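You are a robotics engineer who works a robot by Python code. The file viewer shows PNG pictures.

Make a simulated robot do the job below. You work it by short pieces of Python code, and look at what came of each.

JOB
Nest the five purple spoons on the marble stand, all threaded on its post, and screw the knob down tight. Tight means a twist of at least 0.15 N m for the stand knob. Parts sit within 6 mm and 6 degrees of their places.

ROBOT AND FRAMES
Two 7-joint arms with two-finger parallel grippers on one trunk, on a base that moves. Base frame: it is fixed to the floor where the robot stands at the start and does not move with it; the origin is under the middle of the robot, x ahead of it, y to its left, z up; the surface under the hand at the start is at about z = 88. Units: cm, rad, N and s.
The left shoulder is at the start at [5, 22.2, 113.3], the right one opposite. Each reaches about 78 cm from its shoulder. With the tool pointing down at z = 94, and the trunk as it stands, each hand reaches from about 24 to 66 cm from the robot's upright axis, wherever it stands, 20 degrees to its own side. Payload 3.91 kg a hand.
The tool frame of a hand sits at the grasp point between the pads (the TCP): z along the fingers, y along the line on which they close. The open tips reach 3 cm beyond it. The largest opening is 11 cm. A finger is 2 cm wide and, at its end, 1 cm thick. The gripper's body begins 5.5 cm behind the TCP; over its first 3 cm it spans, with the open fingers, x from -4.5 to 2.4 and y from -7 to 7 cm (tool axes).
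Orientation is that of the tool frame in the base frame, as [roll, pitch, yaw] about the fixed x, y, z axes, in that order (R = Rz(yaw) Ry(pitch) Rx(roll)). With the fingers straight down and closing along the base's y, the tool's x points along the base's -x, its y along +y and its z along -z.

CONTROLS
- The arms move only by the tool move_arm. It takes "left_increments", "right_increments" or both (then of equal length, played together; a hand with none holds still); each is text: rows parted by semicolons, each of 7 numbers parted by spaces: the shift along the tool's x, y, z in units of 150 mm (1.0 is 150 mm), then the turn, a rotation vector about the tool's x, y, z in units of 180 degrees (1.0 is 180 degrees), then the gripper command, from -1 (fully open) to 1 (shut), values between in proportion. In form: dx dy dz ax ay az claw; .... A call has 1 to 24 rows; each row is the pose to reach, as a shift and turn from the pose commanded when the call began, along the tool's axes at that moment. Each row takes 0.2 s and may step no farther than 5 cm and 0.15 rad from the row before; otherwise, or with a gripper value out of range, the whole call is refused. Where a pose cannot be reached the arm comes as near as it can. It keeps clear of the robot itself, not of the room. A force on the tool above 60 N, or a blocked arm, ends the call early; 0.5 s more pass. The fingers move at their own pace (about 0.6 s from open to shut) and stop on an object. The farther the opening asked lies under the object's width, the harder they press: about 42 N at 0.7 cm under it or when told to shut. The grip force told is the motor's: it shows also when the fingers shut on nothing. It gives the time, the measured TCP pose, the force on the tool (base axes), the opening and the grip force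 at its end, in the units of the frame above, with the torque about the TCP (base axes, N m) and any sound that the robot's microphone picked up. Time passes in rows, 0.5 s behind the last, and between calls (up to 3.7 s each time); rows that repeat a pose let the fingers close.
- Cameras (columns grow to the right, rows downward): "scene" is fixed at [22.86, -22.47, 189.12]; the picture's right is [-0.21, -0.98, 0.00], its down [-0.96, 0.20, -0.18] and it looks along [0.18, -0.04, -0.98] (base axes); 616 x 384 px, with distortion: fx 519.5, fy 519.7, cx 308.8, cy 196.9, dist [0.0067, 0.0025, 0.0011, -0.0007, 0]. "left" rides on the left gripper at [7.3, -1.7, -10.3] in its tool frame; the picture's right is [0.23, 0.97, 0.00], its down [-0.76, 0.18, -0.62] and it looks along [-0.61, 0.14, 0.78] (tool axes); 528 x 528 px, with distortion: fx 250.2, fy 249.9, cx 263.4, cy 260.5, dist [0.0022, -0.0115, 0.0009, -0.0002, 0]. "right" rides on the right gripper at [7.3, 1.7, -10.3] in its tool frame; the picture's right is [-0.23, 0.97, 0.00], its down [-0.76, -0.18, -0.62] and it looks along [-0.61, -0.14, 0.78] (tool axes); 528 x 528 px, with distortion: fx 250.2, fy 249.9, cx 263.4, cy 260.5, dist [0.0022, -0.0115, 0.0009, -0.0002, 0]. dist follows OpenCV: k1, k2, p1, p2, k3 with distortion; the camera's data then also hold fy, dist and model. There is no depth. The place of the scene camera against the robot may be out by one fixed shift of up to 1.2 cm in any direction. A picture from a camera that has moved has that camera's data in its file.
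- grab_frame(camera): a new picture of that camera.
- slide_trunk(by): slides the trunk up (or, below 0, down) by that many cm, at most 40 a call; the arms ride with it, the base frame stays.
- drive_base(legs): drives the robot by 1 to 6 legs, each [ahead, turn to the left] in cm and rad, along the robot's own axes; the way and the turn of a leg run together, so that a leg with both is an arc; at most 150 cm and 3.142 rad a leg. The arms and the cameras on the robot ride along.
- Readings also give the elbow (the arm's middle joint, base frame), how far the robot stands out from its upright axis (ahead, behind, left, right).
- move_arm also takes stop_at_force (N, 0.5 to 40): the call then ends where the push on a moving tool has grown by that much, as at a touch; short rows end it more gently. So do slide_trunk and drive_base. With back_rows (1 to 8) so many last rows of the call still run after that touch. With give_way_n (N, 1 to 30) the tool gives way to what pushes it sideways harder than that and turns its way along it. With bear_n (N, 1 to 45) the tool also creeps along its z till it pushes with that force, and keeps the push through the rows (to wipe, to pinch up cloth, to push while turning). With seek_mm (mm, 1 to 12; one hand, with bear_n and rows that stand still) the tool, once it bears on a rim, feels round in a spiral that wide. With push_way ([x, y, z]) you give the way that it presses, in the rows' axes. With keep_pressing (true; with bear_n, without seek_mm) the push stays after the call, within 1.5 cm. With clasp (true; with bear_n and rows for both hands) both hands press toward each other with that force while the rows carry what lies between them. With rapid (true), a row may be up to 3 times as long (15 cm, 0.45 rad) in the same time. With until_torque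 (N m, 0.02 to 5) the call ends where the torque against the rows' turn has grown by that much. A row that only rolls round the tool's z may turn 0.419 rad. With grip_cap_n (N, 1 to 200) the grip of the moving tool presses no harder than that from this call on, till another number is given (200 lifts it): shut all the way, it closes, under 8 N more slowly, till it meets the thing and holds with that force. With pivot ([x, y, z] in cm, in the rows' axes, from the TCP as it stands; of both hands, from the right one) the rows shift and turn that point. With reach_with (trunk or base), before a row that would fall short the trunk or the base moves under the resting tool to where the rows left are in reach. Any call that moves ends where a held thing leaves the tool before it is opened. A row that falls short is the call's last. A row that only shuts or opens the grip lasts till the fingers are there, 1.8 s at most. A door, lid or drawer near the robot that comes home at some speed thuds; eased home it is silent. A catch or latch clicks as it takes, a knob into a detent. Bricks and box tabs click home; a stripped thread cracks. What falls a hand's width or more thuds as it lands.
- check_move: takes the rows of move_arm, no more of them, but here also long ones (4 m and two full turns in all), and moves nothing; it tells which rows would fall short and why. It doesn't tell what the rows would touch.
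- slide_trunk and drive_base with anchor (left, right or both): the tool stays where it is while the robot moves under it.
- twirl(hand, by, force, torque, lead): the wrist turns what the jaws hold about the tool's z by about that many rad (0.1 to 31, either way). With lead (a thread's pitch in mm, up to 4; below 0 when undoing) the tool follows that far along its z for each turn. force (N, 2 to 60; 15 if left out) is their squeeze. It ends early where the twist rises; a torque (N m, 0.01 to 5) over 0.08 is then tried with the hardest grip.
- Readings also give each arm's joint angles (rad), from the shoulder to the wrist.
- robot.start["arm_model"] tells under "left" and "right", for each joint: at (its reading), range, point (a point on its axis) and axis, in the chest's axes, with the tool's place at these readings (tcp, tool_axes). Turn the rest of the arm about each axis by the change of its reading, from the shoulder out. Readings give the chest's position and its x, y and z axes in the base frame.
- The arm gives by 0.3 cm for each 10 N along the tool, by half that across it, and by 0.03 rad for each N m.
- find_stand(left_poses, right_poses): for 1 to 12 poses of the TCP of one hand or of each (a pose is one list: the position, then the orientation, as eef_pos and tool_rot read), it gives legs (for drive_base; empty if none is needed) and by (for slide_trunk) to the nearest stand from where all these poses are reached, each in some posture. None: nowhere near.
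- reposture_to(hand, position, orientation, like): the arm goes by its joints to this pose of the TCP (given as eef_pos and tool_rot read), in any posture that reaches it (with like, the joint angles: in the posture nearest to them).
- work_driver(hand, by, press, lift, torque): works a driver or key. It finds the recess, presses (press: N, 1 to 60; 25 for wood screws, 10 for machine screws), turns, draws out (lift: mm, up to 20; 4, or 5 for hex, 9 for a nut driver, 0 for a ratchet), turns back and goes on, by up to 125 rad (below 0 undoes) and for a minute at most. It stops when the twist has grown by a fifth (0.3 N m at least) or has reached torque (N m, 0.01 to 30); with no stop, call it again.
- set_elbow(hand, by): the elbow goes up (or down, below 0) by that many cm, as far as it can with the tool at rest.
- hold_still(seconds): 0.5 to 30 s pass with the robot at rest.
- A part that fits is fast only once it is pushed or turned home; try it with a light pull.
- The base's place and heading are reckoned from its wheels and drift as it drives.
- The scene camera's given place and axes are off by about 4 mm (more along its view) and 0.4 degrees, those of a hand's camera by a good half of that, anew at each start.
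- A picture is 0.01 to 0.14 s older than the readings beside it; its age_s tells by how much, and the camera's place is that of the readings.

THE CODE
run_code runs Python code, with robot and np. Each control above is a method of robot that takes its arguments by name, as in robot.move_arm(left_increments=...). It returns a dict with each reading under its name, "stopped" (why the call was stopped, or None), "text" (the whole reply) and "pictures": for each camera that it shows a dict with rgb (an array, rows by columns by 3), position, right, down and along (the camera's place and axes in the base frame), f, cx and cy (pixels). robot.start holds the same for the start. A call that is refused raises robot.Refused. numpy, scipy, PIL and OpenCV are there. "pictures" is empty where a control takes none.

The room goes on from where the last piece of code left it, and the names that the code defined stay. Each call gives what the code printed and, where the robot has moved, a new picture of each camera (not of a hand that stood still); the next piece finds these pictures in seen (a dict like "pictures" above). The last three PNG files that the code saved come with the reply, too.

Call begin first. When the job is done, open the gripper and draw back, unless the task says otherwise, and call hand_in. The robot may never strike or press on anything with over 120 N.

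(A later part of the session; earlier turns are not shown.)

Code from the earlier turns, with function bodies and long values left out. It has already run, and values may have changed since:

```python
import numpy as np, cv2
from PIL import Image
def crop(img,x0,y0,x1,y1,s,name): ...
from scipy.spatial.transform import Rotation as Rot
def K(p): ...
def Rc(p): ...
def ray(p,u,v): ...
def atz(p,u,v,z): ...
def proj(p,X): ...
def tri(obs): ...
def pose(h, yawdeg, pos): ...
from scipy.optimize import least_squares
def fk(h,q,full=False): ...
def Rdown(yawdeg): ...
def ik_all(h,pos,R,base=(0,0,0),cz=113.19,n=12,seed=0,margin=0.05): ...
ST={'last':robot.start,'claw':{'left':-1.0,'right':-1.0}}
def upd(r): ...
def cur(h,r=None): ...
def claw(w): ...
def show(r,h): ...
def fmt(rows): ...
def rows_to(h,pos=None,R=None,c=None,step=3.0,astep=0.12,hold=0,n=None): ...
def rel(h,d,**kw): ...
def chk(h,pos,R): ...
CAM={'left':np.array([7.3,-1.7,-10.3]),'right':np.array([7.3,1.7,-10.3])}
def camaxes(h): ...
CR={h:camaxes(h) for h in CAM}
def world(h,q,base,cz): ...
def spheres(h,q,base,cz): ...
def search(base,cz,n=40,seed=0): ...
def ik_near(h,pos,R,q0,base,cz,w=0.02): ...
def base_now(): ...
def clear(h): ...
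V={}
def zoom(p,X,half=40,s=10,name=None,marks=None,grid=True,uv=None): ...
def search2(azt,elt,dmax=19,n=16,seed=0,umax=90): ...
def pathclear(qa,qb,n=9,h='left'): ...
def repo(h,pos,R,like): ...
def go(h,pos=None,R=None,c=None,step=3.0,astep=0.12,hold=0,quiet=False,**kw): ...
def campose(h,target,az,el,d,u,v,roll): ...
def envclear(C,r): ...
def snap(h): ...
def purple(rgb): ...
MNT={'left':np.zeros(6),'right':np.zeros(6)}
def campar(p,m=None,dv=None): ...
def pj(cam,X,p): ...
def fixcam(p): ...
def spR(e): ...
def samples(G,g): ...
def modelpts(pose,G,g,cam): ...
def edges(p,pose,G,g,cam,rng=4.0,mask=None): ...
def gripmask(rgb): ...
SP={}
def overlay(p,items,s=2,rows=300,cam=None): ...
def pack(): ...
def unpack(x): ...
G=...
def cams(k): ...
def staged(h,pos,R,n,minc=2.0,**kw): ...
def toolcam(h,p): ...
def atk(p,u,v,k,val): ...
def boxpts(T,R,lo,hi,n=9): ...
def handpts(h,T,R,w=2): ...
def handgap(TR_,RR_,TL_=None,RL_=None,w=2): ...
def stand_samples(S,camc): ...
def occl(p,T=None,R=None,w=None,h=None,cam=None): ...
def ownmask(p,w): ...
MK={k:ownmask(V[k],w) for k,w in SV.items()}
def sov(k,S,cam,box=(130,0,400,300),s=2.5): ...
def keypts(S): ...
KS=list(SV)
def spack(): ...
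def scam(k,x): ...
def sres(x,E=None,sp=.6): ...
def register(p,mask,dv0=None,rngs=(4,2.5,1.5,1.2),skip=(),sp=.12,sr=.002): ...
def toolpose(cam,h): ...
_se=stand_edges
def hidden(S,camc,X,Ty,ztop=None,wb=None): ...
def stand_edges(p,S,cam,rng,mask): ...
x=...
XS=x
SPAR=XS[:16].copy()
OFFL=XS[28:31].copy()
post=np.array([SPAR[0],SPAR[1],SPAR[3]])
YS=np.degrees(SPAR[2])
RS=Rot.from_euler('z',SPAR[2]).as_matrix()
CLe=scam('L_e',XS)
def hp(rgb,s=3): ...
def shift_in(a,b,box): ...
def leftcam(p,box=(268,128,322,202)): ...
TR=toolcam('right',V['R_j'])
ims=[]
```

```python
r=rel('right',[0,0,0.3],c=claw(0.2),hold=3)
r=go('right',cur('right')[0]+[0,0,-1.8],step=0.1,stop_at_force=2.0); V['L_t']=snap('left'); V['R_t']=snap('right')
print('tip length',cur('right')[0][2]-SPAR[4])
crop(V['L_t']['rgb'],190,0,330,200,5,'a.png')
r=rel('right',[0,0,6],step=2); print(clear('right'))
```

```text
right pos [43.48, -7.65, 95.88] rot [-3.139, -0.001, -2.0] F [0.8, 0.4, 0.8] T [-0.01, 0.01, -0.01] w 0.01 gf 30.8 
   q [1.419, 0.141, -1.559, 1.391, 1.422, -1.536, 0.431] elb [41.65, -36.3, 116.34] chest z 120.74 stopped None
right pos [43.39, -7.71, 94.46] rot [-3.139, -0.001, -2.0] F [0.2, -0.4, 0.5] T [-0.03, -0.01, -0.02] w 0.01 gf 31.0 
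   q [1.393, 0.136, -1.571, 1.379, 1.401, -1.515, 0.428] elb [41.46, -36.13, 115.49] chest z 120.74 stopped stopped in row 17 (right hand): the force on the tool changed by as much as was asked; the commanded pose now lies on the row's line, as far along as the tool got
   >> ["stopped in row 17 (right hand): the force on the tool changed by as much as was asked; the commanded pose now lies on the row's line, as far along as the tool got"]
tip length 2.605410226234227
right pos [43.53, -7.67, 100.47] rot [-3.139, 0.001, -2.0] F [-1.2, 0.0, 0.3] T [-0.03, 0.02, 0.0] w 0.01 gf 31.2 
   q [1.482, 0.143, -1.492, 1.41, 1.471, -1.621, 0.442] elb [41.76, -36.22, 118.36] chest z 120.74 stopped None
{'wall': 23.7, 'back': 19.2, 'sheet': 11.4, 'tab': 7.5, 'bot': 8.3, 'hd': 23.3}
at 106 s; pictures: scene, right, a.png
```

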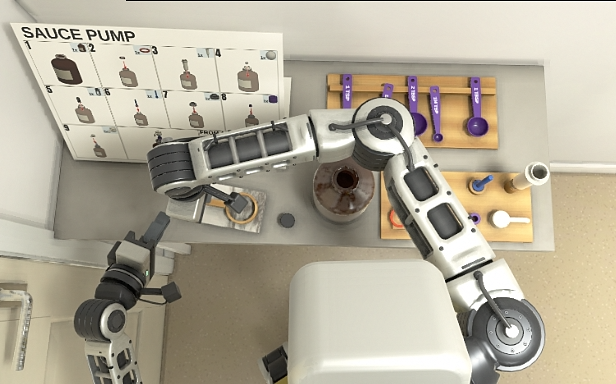

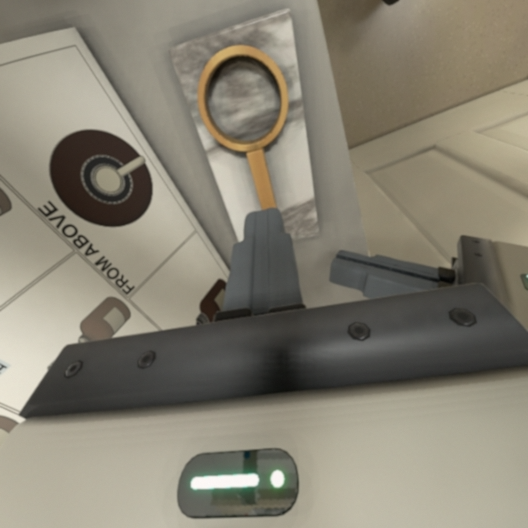

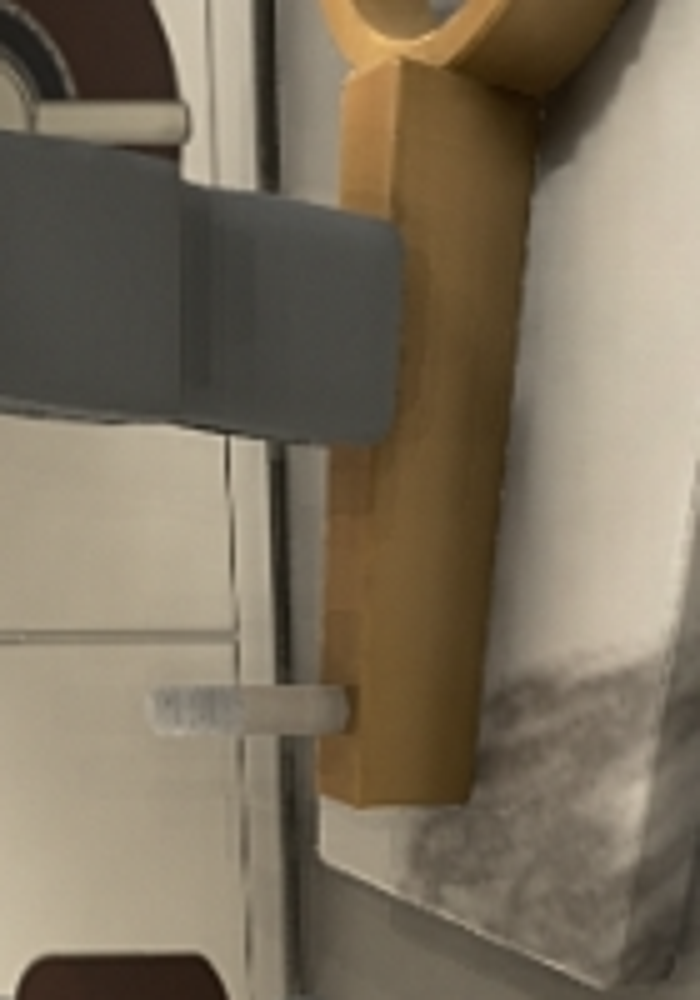

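```python
TIP=2.5
def fitspoon(obs,pose,g,rngs=(5,3,2),prior=None,fitg=False):
    # obs: list of (picture, cam, mask)
    pose=np.array(pose,float); p0=pose.copy(); sg=np.r_[[.5]*3,[.1]*3] if prior is None else np.array(prior)
    for rg in rngs:
        E=[edges(p,pose,G,g,c,rg,m) for p,c,m in obs]
        def res(x):
            out=[(x-p0)/sg]
            for (p,c,m),(i,uv,nn) in zip(obs,E):
                if len(i): out.append(((pj(c,modelpts(x,G,g,c)[0][i],p)-uv)*nn).sum(1)/.35)
            return np.concatenate(out)
        s=least_squares(res,pose,loss='soft_l1',x_scale='jac'); pose=s.x
    return pose,[len(e[0]) for e in E],round(float(np.median(abs(s.fun[6:]))*.35),2) if len(s.fun)>6 else None
def intool(pose,T,R):
    Rr=R.T@spR(pose[3:])@np.diag([1,-1,-1]); return R.T@(pose[:3]-T),np.degrees(Rot.from_matrix(Rr).as_rotvec())
def to_rack(c=None):
    p,R=cur('right')
    if p[2]<105: go('right',[p[0],p[1],106],quiet=True)
    return staged('right',[50,-22,111],Rdown(225),1,c=c) and staged('right',[52,-36,111],Rdown(195),1)
def grasp_pose(n,gx,depth=.55,tilt=0.0):
    pose=SP[n]['pose']; Rs=spR(pose[3:]); gp=pose[:3]+gx*Rs[:,0]; R=spR([0,pose[4]*tilt,pose[5]])@np.diag([1,-1,-1]); return gp-R[:,2]*(TIP-depth),R
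def hover(n,gx,up=2.5,**kw):
    T,R=grasp_pose(n,gx,**kw); p0,_=cur('right')
    if np.linalg.norm((p0-T)[:2])>2: assert staged('right',[T[0]-1,T[1],104],R,2,c=claw(3.2))
    r=go('right',T+[0,0,up],R,step=2,hold=1,c=claw(3.2)); p=snap('right'); cam=campar(p)
    pose,ne,md=fitspoon([(p,cam,ownmask(p,r['right_grip_width']))],SP[n]['pose'],SP[n]['g'],prior=np.r_[[.3]*3,[.015]*3])
    print('fit',pose[:3],np.degrees(pose[3:]),ne,md,'shift vs map',pose[:3]-SP[n]['pose'][:3]); print('in tool',*intool(pose,*cur('right')),clear('right'))
    Image.fromarray(overlay(p,[(pose,SP[n]['g'])],s=3,rows=310)[:,400:1250]).save('a.png'); return pose
ok=to_rack(c=claw(3.2))
if ok: pose_h=hover('2TBSP',3.9)
```

```text
1 [50.0, -22.14, 111.01] elb [42.11, -49.06, 123.48] q [ 1.67  0.57 -1.4   1.59  1.67 -1.79  0.57] bot 8.5 cz 120.26
1 [52.2, -36.03, 110.95] elb [38.12, -60.08, 122.52] q [ 1.66  0.97 -1.39  1.73  1.67 -1.82  0.85] bot 7.1 cz 120.66
1 [53.14, -43.04, 107.52] elb [34.55, -64.15, 120.98] q [ 1.58  1.16 -1.4   1.75  1.61 -1.75  0.92] back 7.6 cz 120.66
2 [53.86, -50.28, 104.05] elb [30.89, -67.29, 120.48] q [ 1.5   1.32 -1.41  1.71  1.57 -1.67  0.97] back 5.4 cz 120.66
right pos [55.07, -50.15, 95.38] rot [3.141, -0.001, 2.885] F [0.9, 0.5, 0.5] T [0.01, -0.02, 0.0] w 3.18 gf 0.1 
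   q [1.33, 1.267, -1.487, 1.632, 1.491, -1.431, 0.946] elb [31.85, -66.49, 118.67] chest z 121.06 stopped None
fit [ 58.724 -51.316  90.635] [  0.204  -7.126 165.065] [85] 0.15 shift vs map [ 0.006 -0.101  0.005]
in tool [-3.835 -0.203  4.741] [0.223 7.069 0.223] {'wall': 60.7, 'back': 4.2, 'sheet': 17.8, 'tab': 2.4, 'bot': 8.4, 'hd': 65.9}
at 113 s; pictures: scene, right, a.png
```

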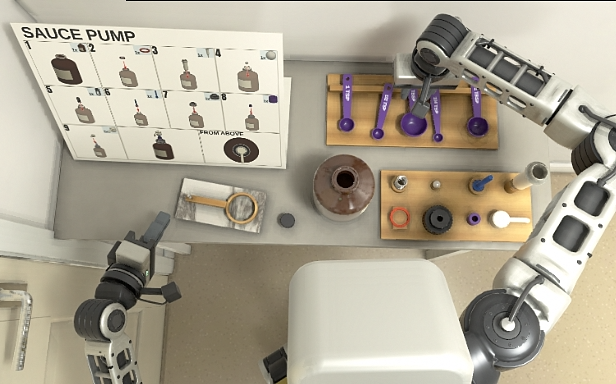

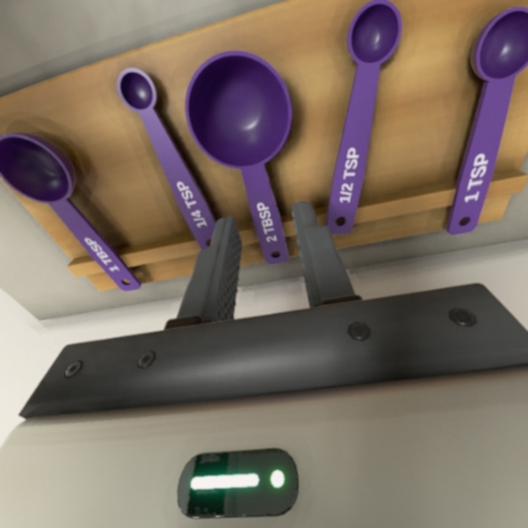

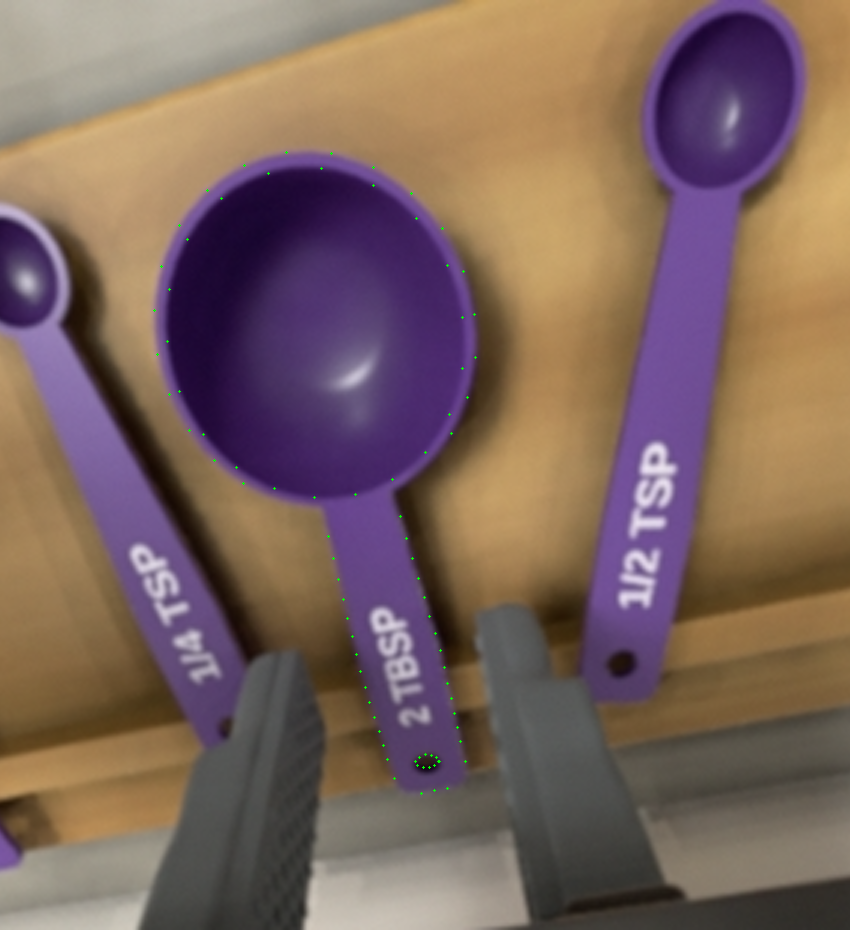

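```python
def tmove(h,d,rv=(0,0,0),n=None,hold=1,c=None,quiet=False,**kw):
    d=np.array(d,float);rv=np.array(rv,float); n=n or max(1,int(np.ceil(np.linalg.norm(d)/1.0)),int(np.ceil(np.linalg.norm(rv)/.08)))
    if c is not None: ST['claw'][h]=c
    rows=[list(d*k/n/15)+list(rv*k/n/np.pi)+[ST['claw'][h]] for k in range(1,n+1)]; rows+=[rows[-1]]*hold
    r=upd(robot.move_arm(**{h+'_increments':fmt(rows)},**kw))
    if not quiet or r['stopped']: show(r,h)
    extra=[l for l in r['text'].split('\n') if not any(l.startswith(k) for k in ('clock','left_','right_','trunk travel','robot x','stands out','chest ','left joints allow','right joints allow','stopped in'))]
    if extra: print('   >>',extra)
    return r
HELD={}
def look_in_hand(n,guess=None,name='a.png'):
    p=snap('right'); cam=campar(p); T,R=toolpose(cam,'right')
    if guess is None: t,Rr=HELD[n]; guess=np.r_[T+R@t,Rot.from_matrix(R@Rr).as_euler('xyz')]
    pose,ne,md=fitspoon([(p,cam,ownmask(p,ST['last']['right_grip_width']+.25))],guess,SP[n]['g'],prior=np.r_[[.3]*3,[.05]*3])
    HELD[n]=(R.T@(pose[:3]-T),R.T@spR(pose[3:])); print('in tool',*intool(pose,T,R),ne,md)
    Image.fromarray(overlay(p,[(pose,SP[n]['g'])],s=3,rows=315)[:,400:1250]).save(name); return pose
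def descend_to(n,pose,gx,depth=.55):
    T,R=cur('right'); gp=R.T@(pose[:3]+gx*spR(pose[3:])[:,0]-T); d=gp-[0,0.04,TIP-depth]; yaw=intool(pose,T,R)[1][2]
    tmove('right',[d[0],d[1],0],[0,0,np.radians(yaw)],quiet=True,hold=0); r=tmove('right',[0,0,d[2]],n=8,stop_at_force=4); return r
r=descend_to('2TBSP',pose_h,3.9)
if not r['stopped']:
    ps=look_in_hand('2TBSP',pose_h,'a.png')
    r=tmove('right',[0,0,0],c=1.0,hold=4,grip_cap_n=25)
    ps=look_in_hand('2TBSP',None,'b.png')
```

```text
right pos [55.01, -50.55, 93.28] rot [3.141, 0.001, 2.885] F [-0.3, 0.1, -0.4] T [0.0, 0.02, 0.02] w 3.18 gf 0.1 
   q [1.283, 1.264, -1.501, 1.614, 1.473, -1.372, 0.937] elb [32.0, -66.55, 118.42] chest z 121.05 stopped None
in tool [-3.941  0.326  2.486] [-0.162  7.115  0.151] [76] 0.17
right pos [55.01, -50.55, 93.27] rot [-3.14, 0.001, 2.877] F [0.2, 0.1, -0.2] T [0.0, 0.04, -0.04] w 1.68 gf 24.0 
   q [1.281, 1.264, -1.499, 1.614, 1.473, -1.372, 0.944] elb [32.0, -66.55, 118.42] chest z 121.05 stopped None
in tool [-3.963 -0.043  2.368] [-0.405  6.429  1.834] [53] 0.18
at 118 s; pictures: scene, right, a.png, b.png
```

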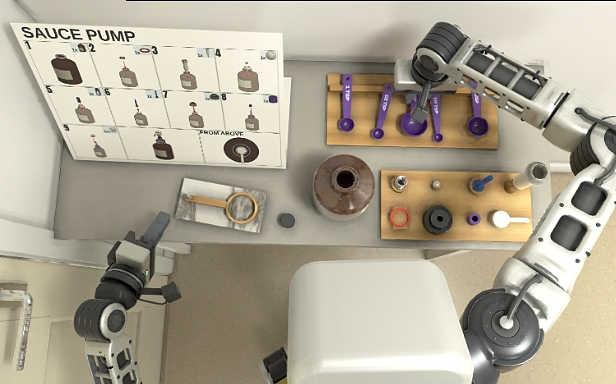

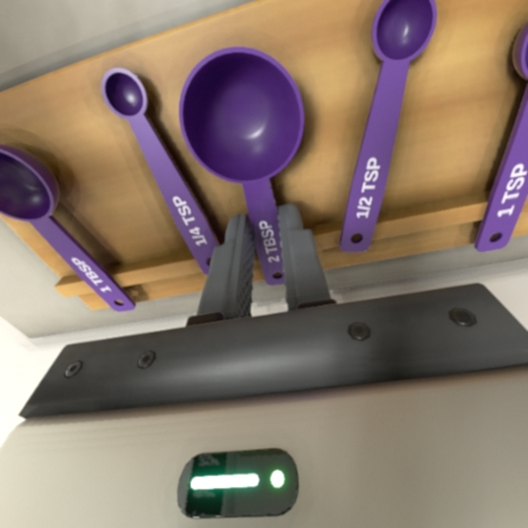

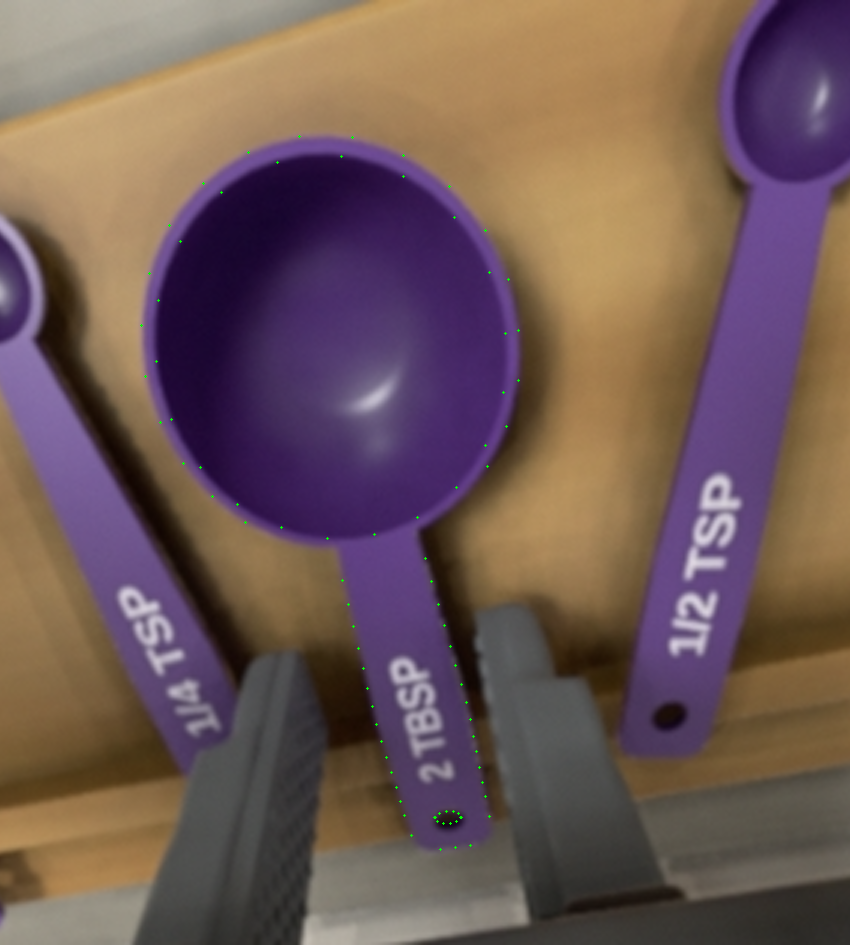

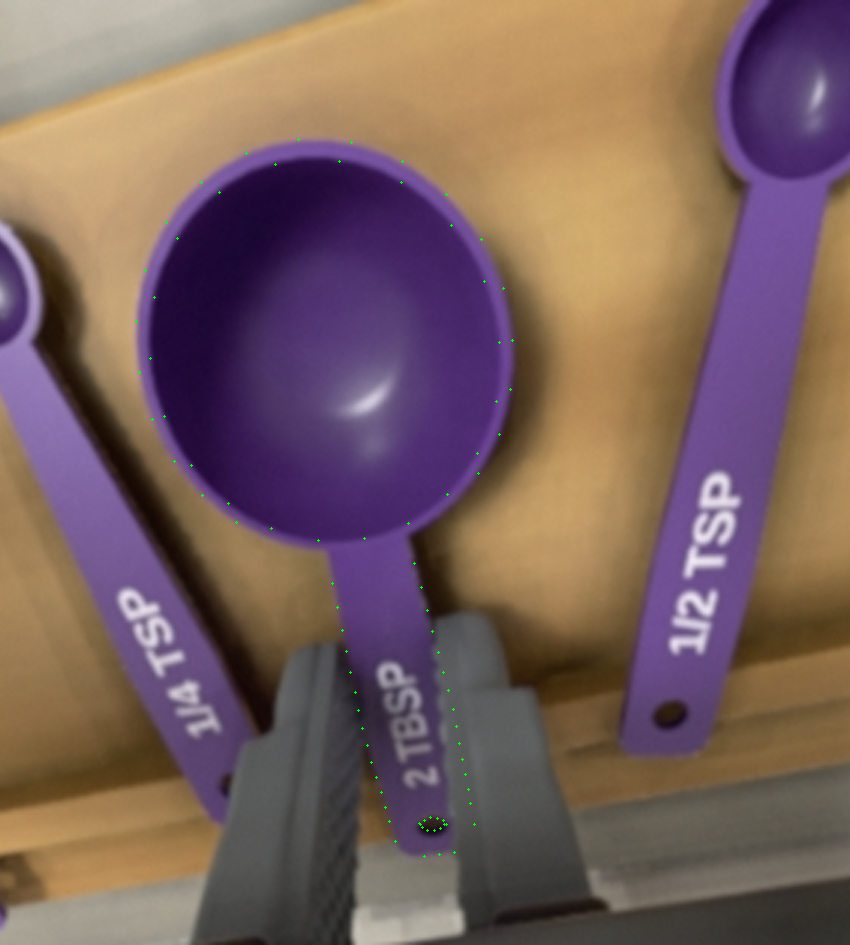

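```python
r=tmove('right',[0,0,-3],n=6)
ps=look_in_hand('2TBSP',None,'a.png')
def to_stand():
    p,R=cur('right'); go('right',[p[0]-1.5,p[1],104],quiet=True)
    return staged('right',[52,-40,112],Rdown(185),1) and staged('right',[51,-22,112],Rdown(225),1) and staged('right',[43.5,-8.0,105],Rdown(YS),1)
ok=to_stand()
ps=look_in_hand('2TBSP',None,'b.png')
```

```text
right pos [55.07, -50.46, 96.14] rot [3.141, 0.001, 2.877] F [0.7, 0.4, 0.9] T [0.0, 0.01, 0.0] w 1.68 gf 23.4 
   q [1.328, 1.278, -1.461, 1.635, 1.492, -1.452, 0.946] elb [31.41, -67.05, 118.75] chest z 121.05 stopped None
in tool [-3.965 -0.007  2.376] [0.029 6.435 1.576] [50] 0.25
1 [51.98, -40.1, 112.09] elb [36.41, -62.68, 122.89] q [ 1.7   1.07 -1.38  1.75  1.69 -1.86  0.94] back 9.0 cz 120.43
1 [50.76, -22.04, 111.99] elb [42.37, -48.71, 123.69] q [ 1.69  0.55 -1.39  1.54  1.67 -1.82  0.54] bot 9.6 cz 120.43
1 [43.6, -7.67, 105.06] elb [41.78, -36.4, 120.83] q [ 1.58  0.14 -1.46  1.4   1.56 -1.68  0.43] bot 11.0 cz 120.45
in tool [-3.966 -0.023  2.411] [0.395 6.278 1.62 ] [50] 0.36
at 125 s; pictures: scene, right, a.png, b.png
```

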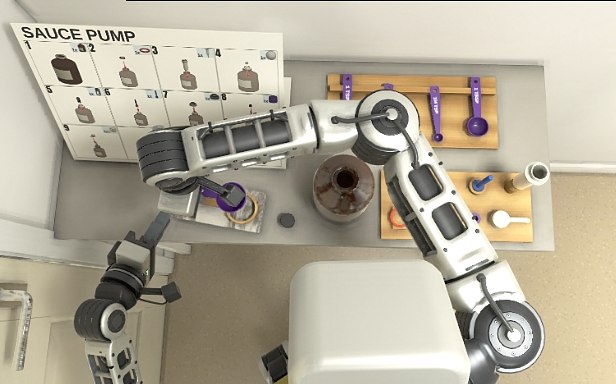

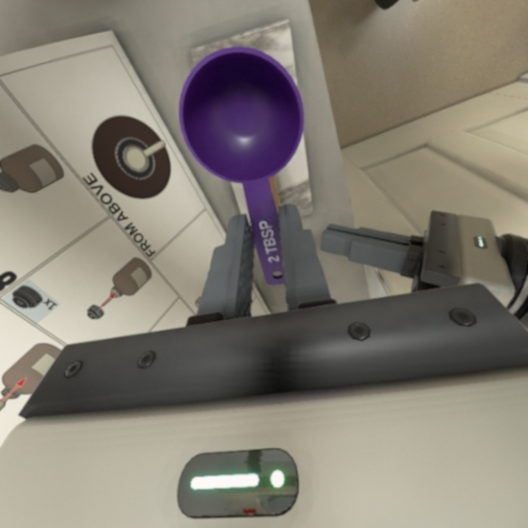

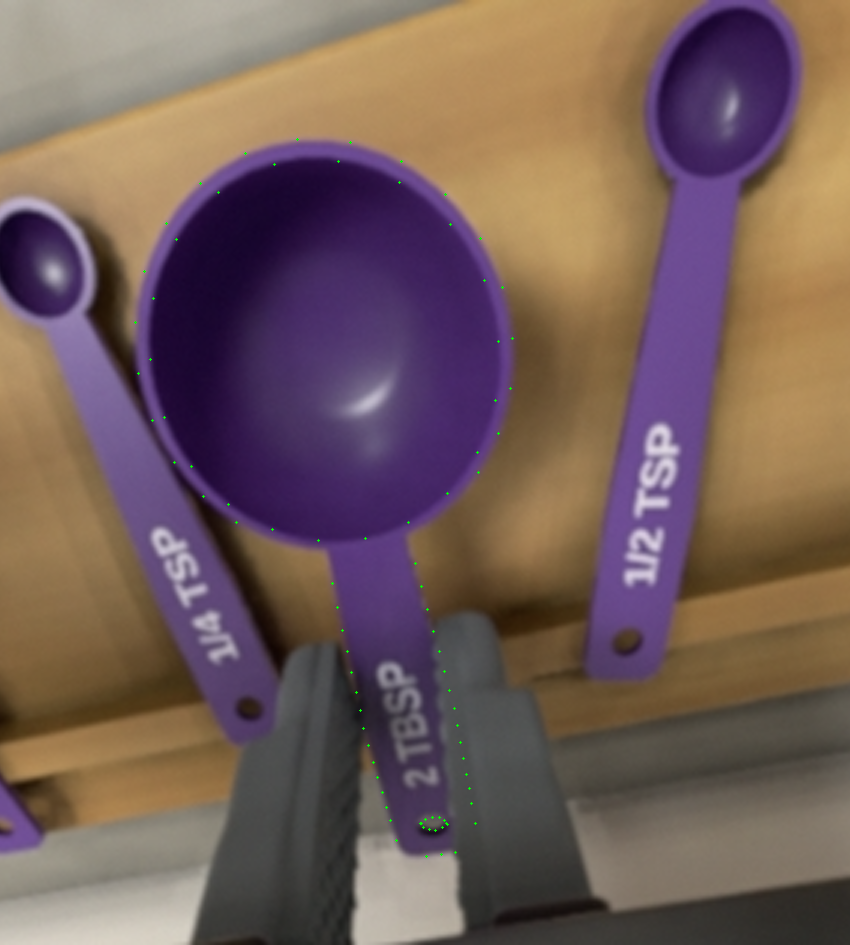

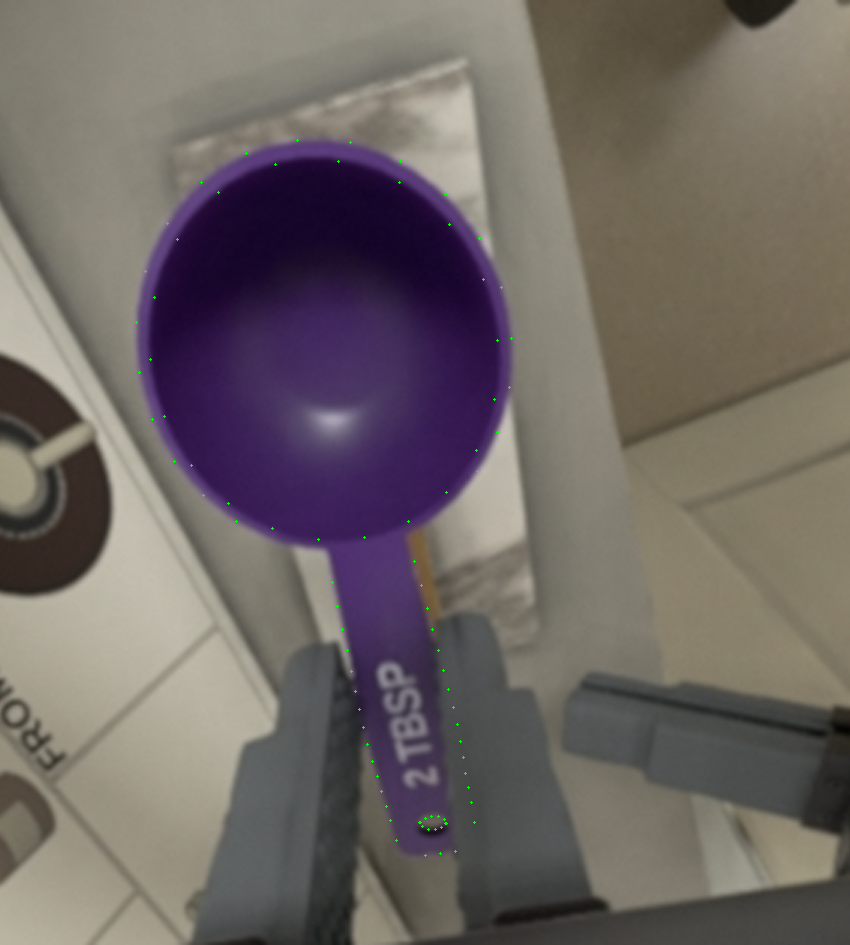

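```python
TH=0.25
def goto_spoon(n,H,step=2):
    t,Rr=HELD[n]; R=RS@Rr.T; T=np.array(H)-R@t; g=handgap(T,R)[0]; print('hand gap',g); assert g>1.8
    return go('right',T,R,step=step,hold=1)
def purplemask(p,d=7):
    f=p['rgb'].astype(int); m=((f[...,2]-f[...,1])>8).astype(np.uint8); m=cv2.morphologyEx(m,cv2.MORPH_CLOSE,np.ones((9,9))); return cv2.dilate(m,np.ones((d,d)))>0
def handmask(w):
    m=np.zeros((528,528),np.uint8); X=boxpts(np.zeros(3),np.eye(3),[-1,w/2,-5.5],[1,w/2+1.7,2.5],3); uv=proj(TR,X)
    cv2.fillConvexPoly(m,cv2.convexHull(uv.round().astype(np.int32)),1); m=cv2.dilate(m,np.ones((3,3))); m[300:]=1; return m>0
def stand_xyz(X): return RS.T@(np.array(X)-post)
def measure(n,name='a.png',quiet=False,stack=0):
    pR=snap('right'); pL=snap('left'); w=ST['last']['right_grip_width']
    cR,dv,ne,md=register(pR,ownmask(pR,w)|purplemask(pR),rngs=(3,2,1.5,1.2),skip=(4,5),sp=.1); T,R=toolpose(cR,'right')
    cL,d,cc=leftcam(pL); mL=ownmask(pL,.4)|occl(pL,T,R,w,cam=cL)
    t,Rr=HELD[n]; guess=np.r_[T+R@t,Rot.from_matrix(R@Rr).as_euler('xyz')]
    pose,k,m2=fitspoon([(pR,cR,handmask(w)),(pL,cL,mL)],guess,SP[n]['g'],rngs=(3,2,1.5),prior=np.r_[[.15]*3,[.03]*3])
    HELD[n]=(R.T@(pose[:3]-T),R.T@spR(pose[3:])); e=stand_xyz(pose[:3]); ang=np.degrees(Rot.from_matrix(RS.T@spR(pose[3:])).as_rotvec())
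    print('HOLE vs post top',e,'ang',ang,'| regR',dv[:3],np.degrees(dv[3:]).round(2),ne,round(md,2),'L',d,round(cc,2),'fit',k,m2,'intool',HELD[n][0])
    if name:
        ims=[]
        for p,c in((pL,cL),(pR,cR)):
            u,v=pj(c,pose[:3],p)[0]; x0,y0=int(u)-28,int(v)-28; s=11
            im=cv2.resize(p['rgb'][y0:y0+56,x0:x0+56],None,fx=s,fy=s,interpolation=cv2.INTER_CUBIC); a=np.linspace(0,6.28,30)
            for X,col in((modelpts(pose,G,SP[n]['g'],c)[0],(0,255,0)),(post+np.c_[.22*np.cos(a),.22*np.sin(a),0*a],(255,0,0))):
                for a_,b_ in pj(c,X,p): cv2.circle(im,(int((a_-x0+.5)*s),int((b_-y0+.5)*s)),1,col,-1)
            ims.append(im)
        Image.fromarray(np.hstack(ims)).save(name)
    ST['meas']=dict(pR=pR,pL=pL,cR=cR,cL=cL,pose=pose,T=T,R=R,e=e,ang=ang); return e,ang
r=goto_spoon('2TBSP',post+[0,0,TH+.7]); print(clear('right'))
e,ang=measure('2TBSP')
M=ST['meas']; Image.fromarray(sov(M['pR'],SPAR,M['cR'],s=3)).save('b.png')
```

```text
hand gap 3.7
right pos [43.65, -7.97, 97.63] rot [3.141, 0.11, -1.958] F [1.0, 0.2, -0.2] T [0.02, 0.02, 0.01] w 1.68 gf 23.3 
   q [1.447, 0.223, -1.543, 1.52, 1.405, -1.466, 0.438] elb [42.28, -38.52, 117.05] chest z 120.74 stopped None
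{'wall': 25.0, 'back': 18.2, 'sheet': 9.6, 'tab': 4.9, 'bot': 7.2, 'hd': 23.9}
HOLE vs post top [-0.01   0.018  0.935] ang [ 2.648 -0.115 -0.109] | regR [ 0.041  0.045 -0.027] [-0.03 -0.01  0.01] 37 0.1 L [0.077 0.693] 0.94 fit [58, 14] 0.25 intool [-3.953 -0.01   2.453]
at 127 s; pictures: scene, right, a.png, b.png
```

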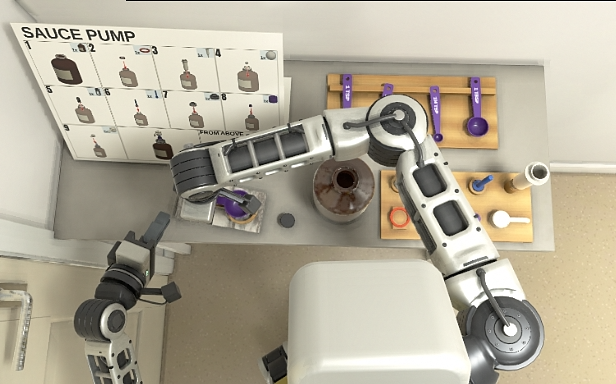

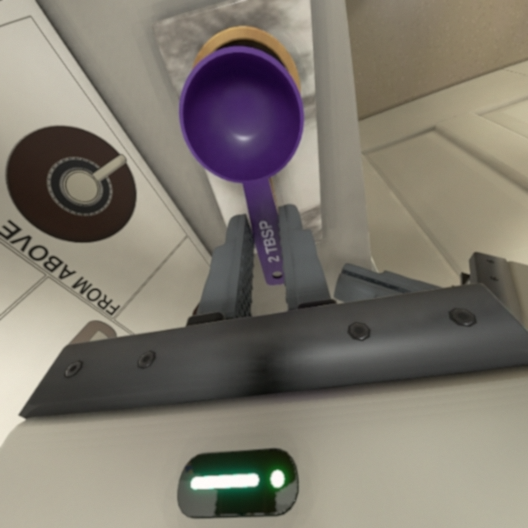

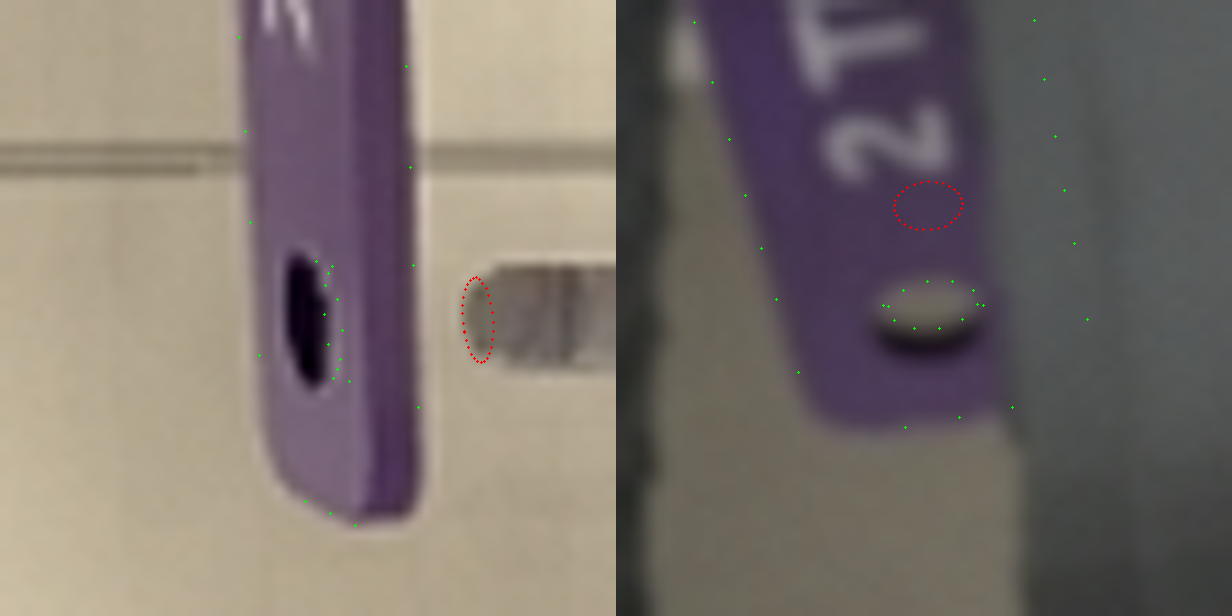

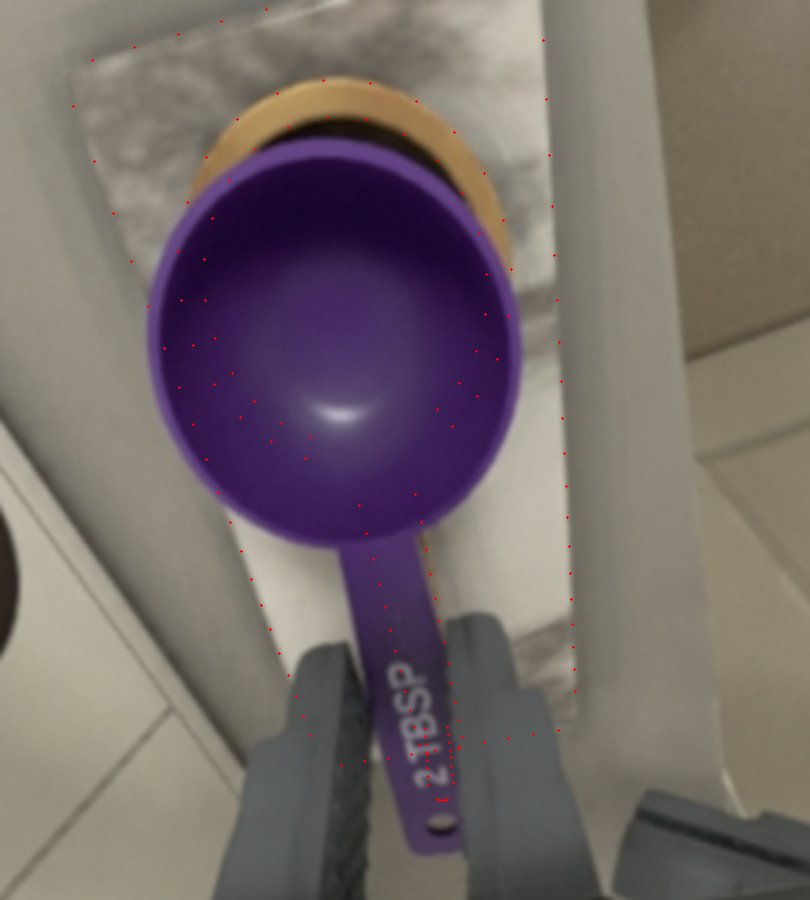

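```python
TH=0.30; G=G.copy(); G[1]=0.37; G[3]=1.0
def modelpts(pose,G,g,cam):
    Pt,N,Ty=samples(G,g); R=spR(pose[3:]); cl=R.T@(cam[0]-pose[:3]); v=cl-Pt; v/=np.linalg.norm(v,axis=1)[:,None]; fc=(v*N).sum(1)
    side=v[0,2]<0.55
    Q=Pt.copy(); Q[(Ty==0)&(fc>0),2]=-(TH if side else 0.18)
    k=(Ty==2)&(fc>0)
    if k.any():
        th=np.arctan2(fc[k],np.abs(v[k,2])); Q[k]=np.array([g[0],0,0])+g[1]*(N[k]*np.cos(th)[:,None]-np.array([0,0,1])*np.sin(th)[:,None])
    return Q@R.T+pose[:3],N@R.T,Ty,np.cross([0,0,1],N)@R.T
def samples(G,g):
    t,rh,w,xe,x1,wall=G; L,R,wn=g; Pt=[];N=[];Ty=[]
    xs=np.linspace(-.5,2.4,11).tolist()+np.linspace(2.8,L-R-.5,9).tolist()
    for s in (-1,1):
        for x in xs: Pt.append([x,s*(w-(w-wn)*max(0,x-x1)/(L-R-x1)),0]);N.append([0,s,0]);Ty.append(0)
    for y in (-.45,-.22,0,.22,.45): Pt.append([-xe,y,0]);N.append([-1,0,0]);Ty.append(0)
    for a in np.linspace(0,2*np.pi,16,endpoint=False): Pt.append([rh*np.cos(a),rh*np.sin(a),0]);N.append([-np.cos(a),-np.sin(a),0]);Ty.append(1)
    for a in np.linspace(-2.3,2.3,20): Pt.append([L+R*np.cos(a),R*np.sin(a),0]);N.append([np.cos(a),np.sin(a),0]);Ty.append(2)
    for a in np.linspace(0,2*np.pi,20,endpoint=False): Pt.append([L+(R-wall)*np.cos(a),(R-wall)*np.sin(a),0]);N.append([np.cos(a),np.sin(a),0]);Ty.append(3)
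    return np.array(Pt),np.array(N,float),np.array(Ty)
G[2]=0.9
def darkhole(p,cam,X):
    u,v=pj(cam,X,p)[0]; x0,y0=int(u)-7,int(v)-11; g=p['rgb'][y0:y0+23,x0:x0+15].astype(float).mean(2)
    lo=g.min(); hi=np.median(g[:,3:11]); w=np.clip((hi*.85-g)/(hi*.85-lo*1.0-10),0,1); w[:,:2]=0;w[:,11:]=0
    yy,xx=np.mgrid[:23,:15]; return np.array([x0+(w*xx).sum()/w.sum(),y0+(w*yy).sum()/w.sum()]),np.array([u,v])
e,ang=measure('2TBSP'); M=ST['meas']; print(darkhole(M['pL'],M['cL'],M['pose'][:3]))
```

```text
HOLE vs post top [-0.007  0.04   0.997] ang [-0.451 -0.155 -0.129] | regR [ 0.052  0.05  -0.012] [-0.01  0.01  0.  ] 38 0.1 L [0.081 0.705] 0.94 fit [66, 23] 0.21 intool [-3.95  -0.031  2.402]
(array([203.315, 141.572]), array([203.481, 141.743]))
at 127 s; pictures: a.png
```

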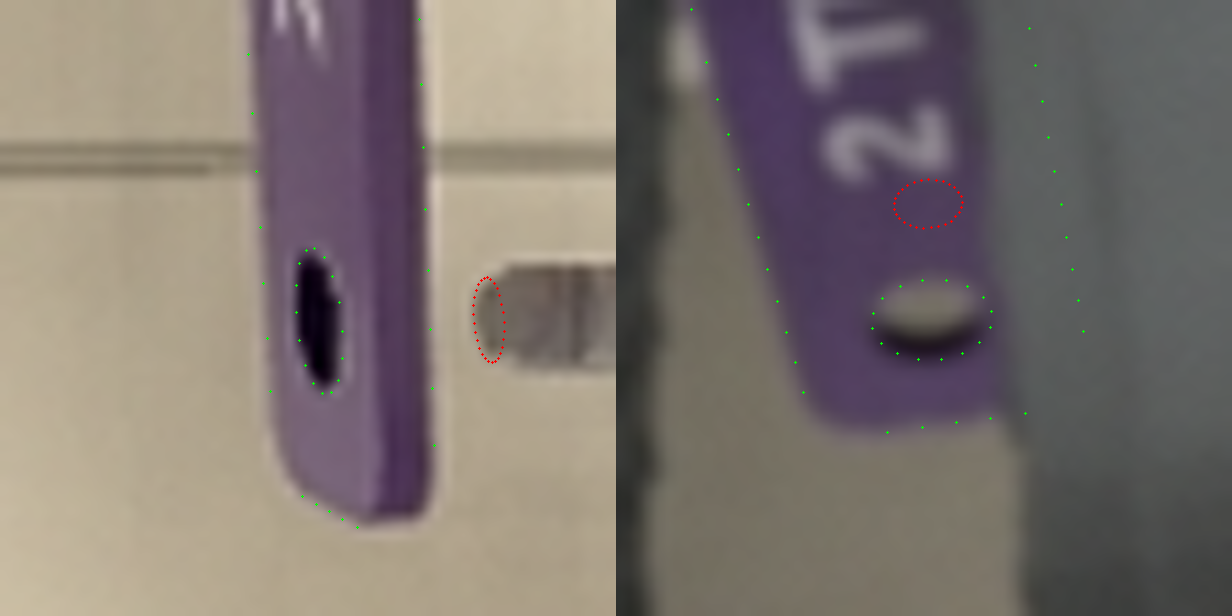

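```python
def wmove(h,d,rv=(0,0,0),**kw):
    _,R=cur(h); return tmove(h,R.T@np.array(d,float),R.T@np.array(rv,float),**kw)
def smove(d,**kw): return wmove('right',RS@np.array(d,float),**kw)
r=smove([-e[0],-e[1],-(e[2]-TH-.2)],n=3,hold=2)
e,ang=measure('2TBSP')
```

```text
right pos [43.53, -8.07, 97.16] rot [3.141, 0.108, -1.958] F [-0.6, 0.5, -0.3] T [0.0, 0.01, 0.0] w 1.68 gf 24.2 
   q [1.436, 0.225, -1.548, 1.522, 1.396, -1.457, 0.438] elb [42.17, -38.9, 116.68] chest z 120.74 stopped None
HOLE vs post top [0.12  0.046 0.407] ang [-0.651 -0.322 -0.141] | regR [0.043 0.115 0.065] [ 0.03  0.03 -0.04] 38 0.11 L [0.44  0.765] 0.91 fit [65, 23] 0.21 intool [-3.948 -0.027  2.407]
at 128 s; pictures: scene, right, a.png
```

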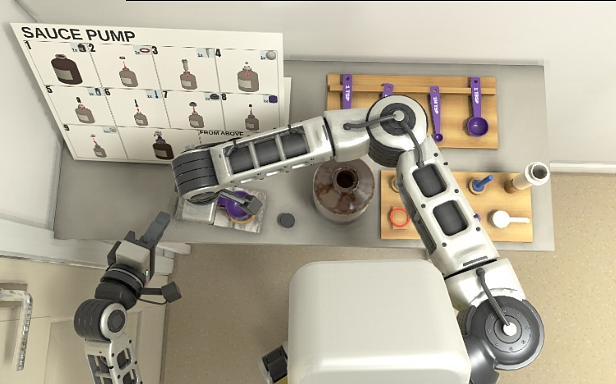

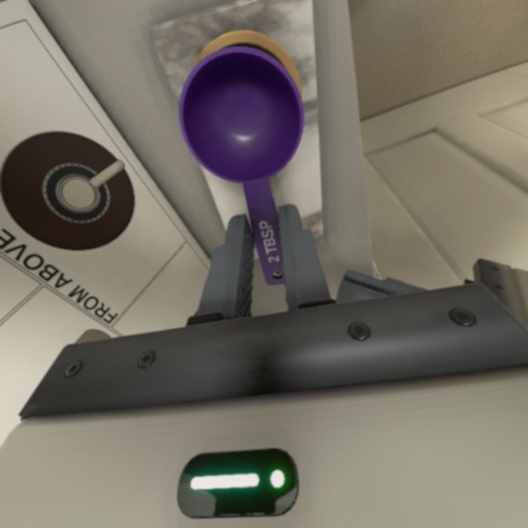

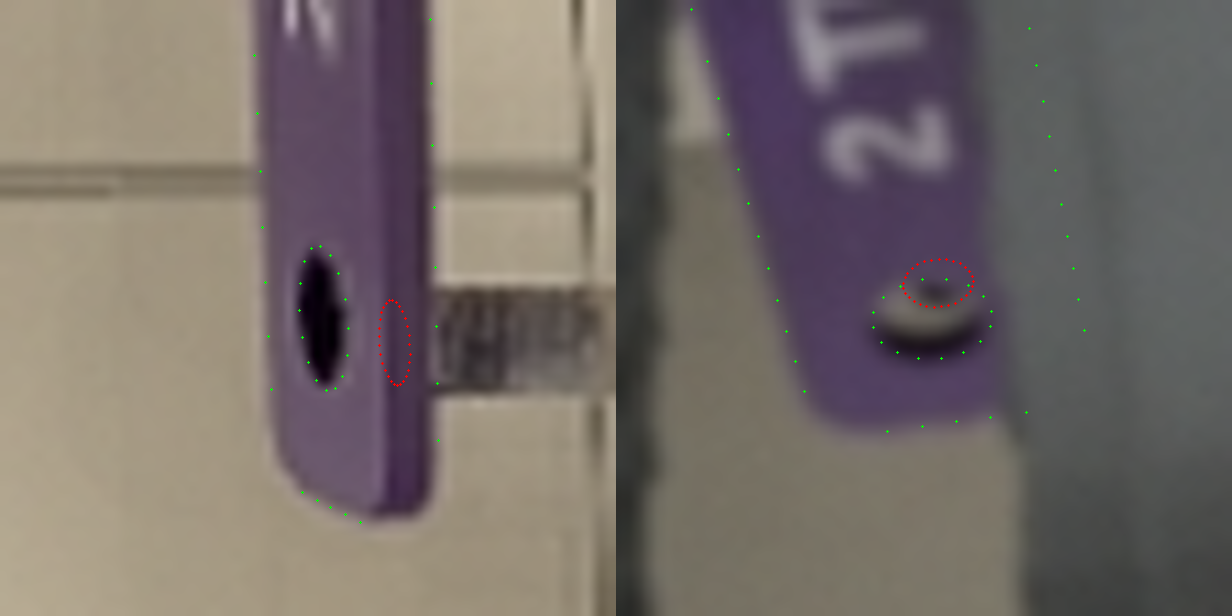

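```python
for k in range(4):
    if abs(e[0])<.03 and abs(e[1])<.035: break
    d=[-e[0],-e[1],0]; print('cmd',np.round(d,3)); r=smove(d,n=1,hold=2,quiet=True); e,ang=measure('2TBSP')
```

```text
cmd [-0.12  -0.046  0.   ]
HOLE vs post top [0.235 0.026 0.42 ] ang [-0.662 -0.089 -0.118] | regR [-0.013 -0.016  0.036] [-0.02  0.03 -0.03] 25 0.08 L [0.408 0.797] 0.91 fit [62, 18] 0.21 intool [-3.954 -0.028  2.383]
cmd [-0.235 -0.026  0.   ]
HOLE vs post top [-0.187 -0.035  0.418] ang [-0.77  -0.179 -0.067] | regR [0.103 0.091 0.065] [0.01 0.03 0.  ] 41 0.11 L [0.498 0.796] 0.89 fit [62, 20] 0.17 intool [-3.95  -0.024  2.394]
cmd [0.187 0.035 0.   ]
HOLE vs post top [ 0.154 -0.006  0.422] ang [-0.695 -0.015 -0.129] | regR [ 0.05  -0.023 -0.   ] [-0.03  0.04 -0.08] 25 0.11 L [0.439 0.81 ] 0.9 fit [58, 19] 0.21 intool [-3.952 -0.023  2.377]
cmd [-0.154  0.006  0.   ]
HOLE vs post top [-0.087 -0.005  0.343] ang [-0.881 -0.084 -0.041] | regR [-0.015  0.099 -0.011] [0.01 0.08 0.01] 40 0.1 L [0.47  0.769] 0.9 fit [59, 28] 0.19 intool [-3.949 -0.021  2.394]
at 131 s; pictures: scene, a.png
```

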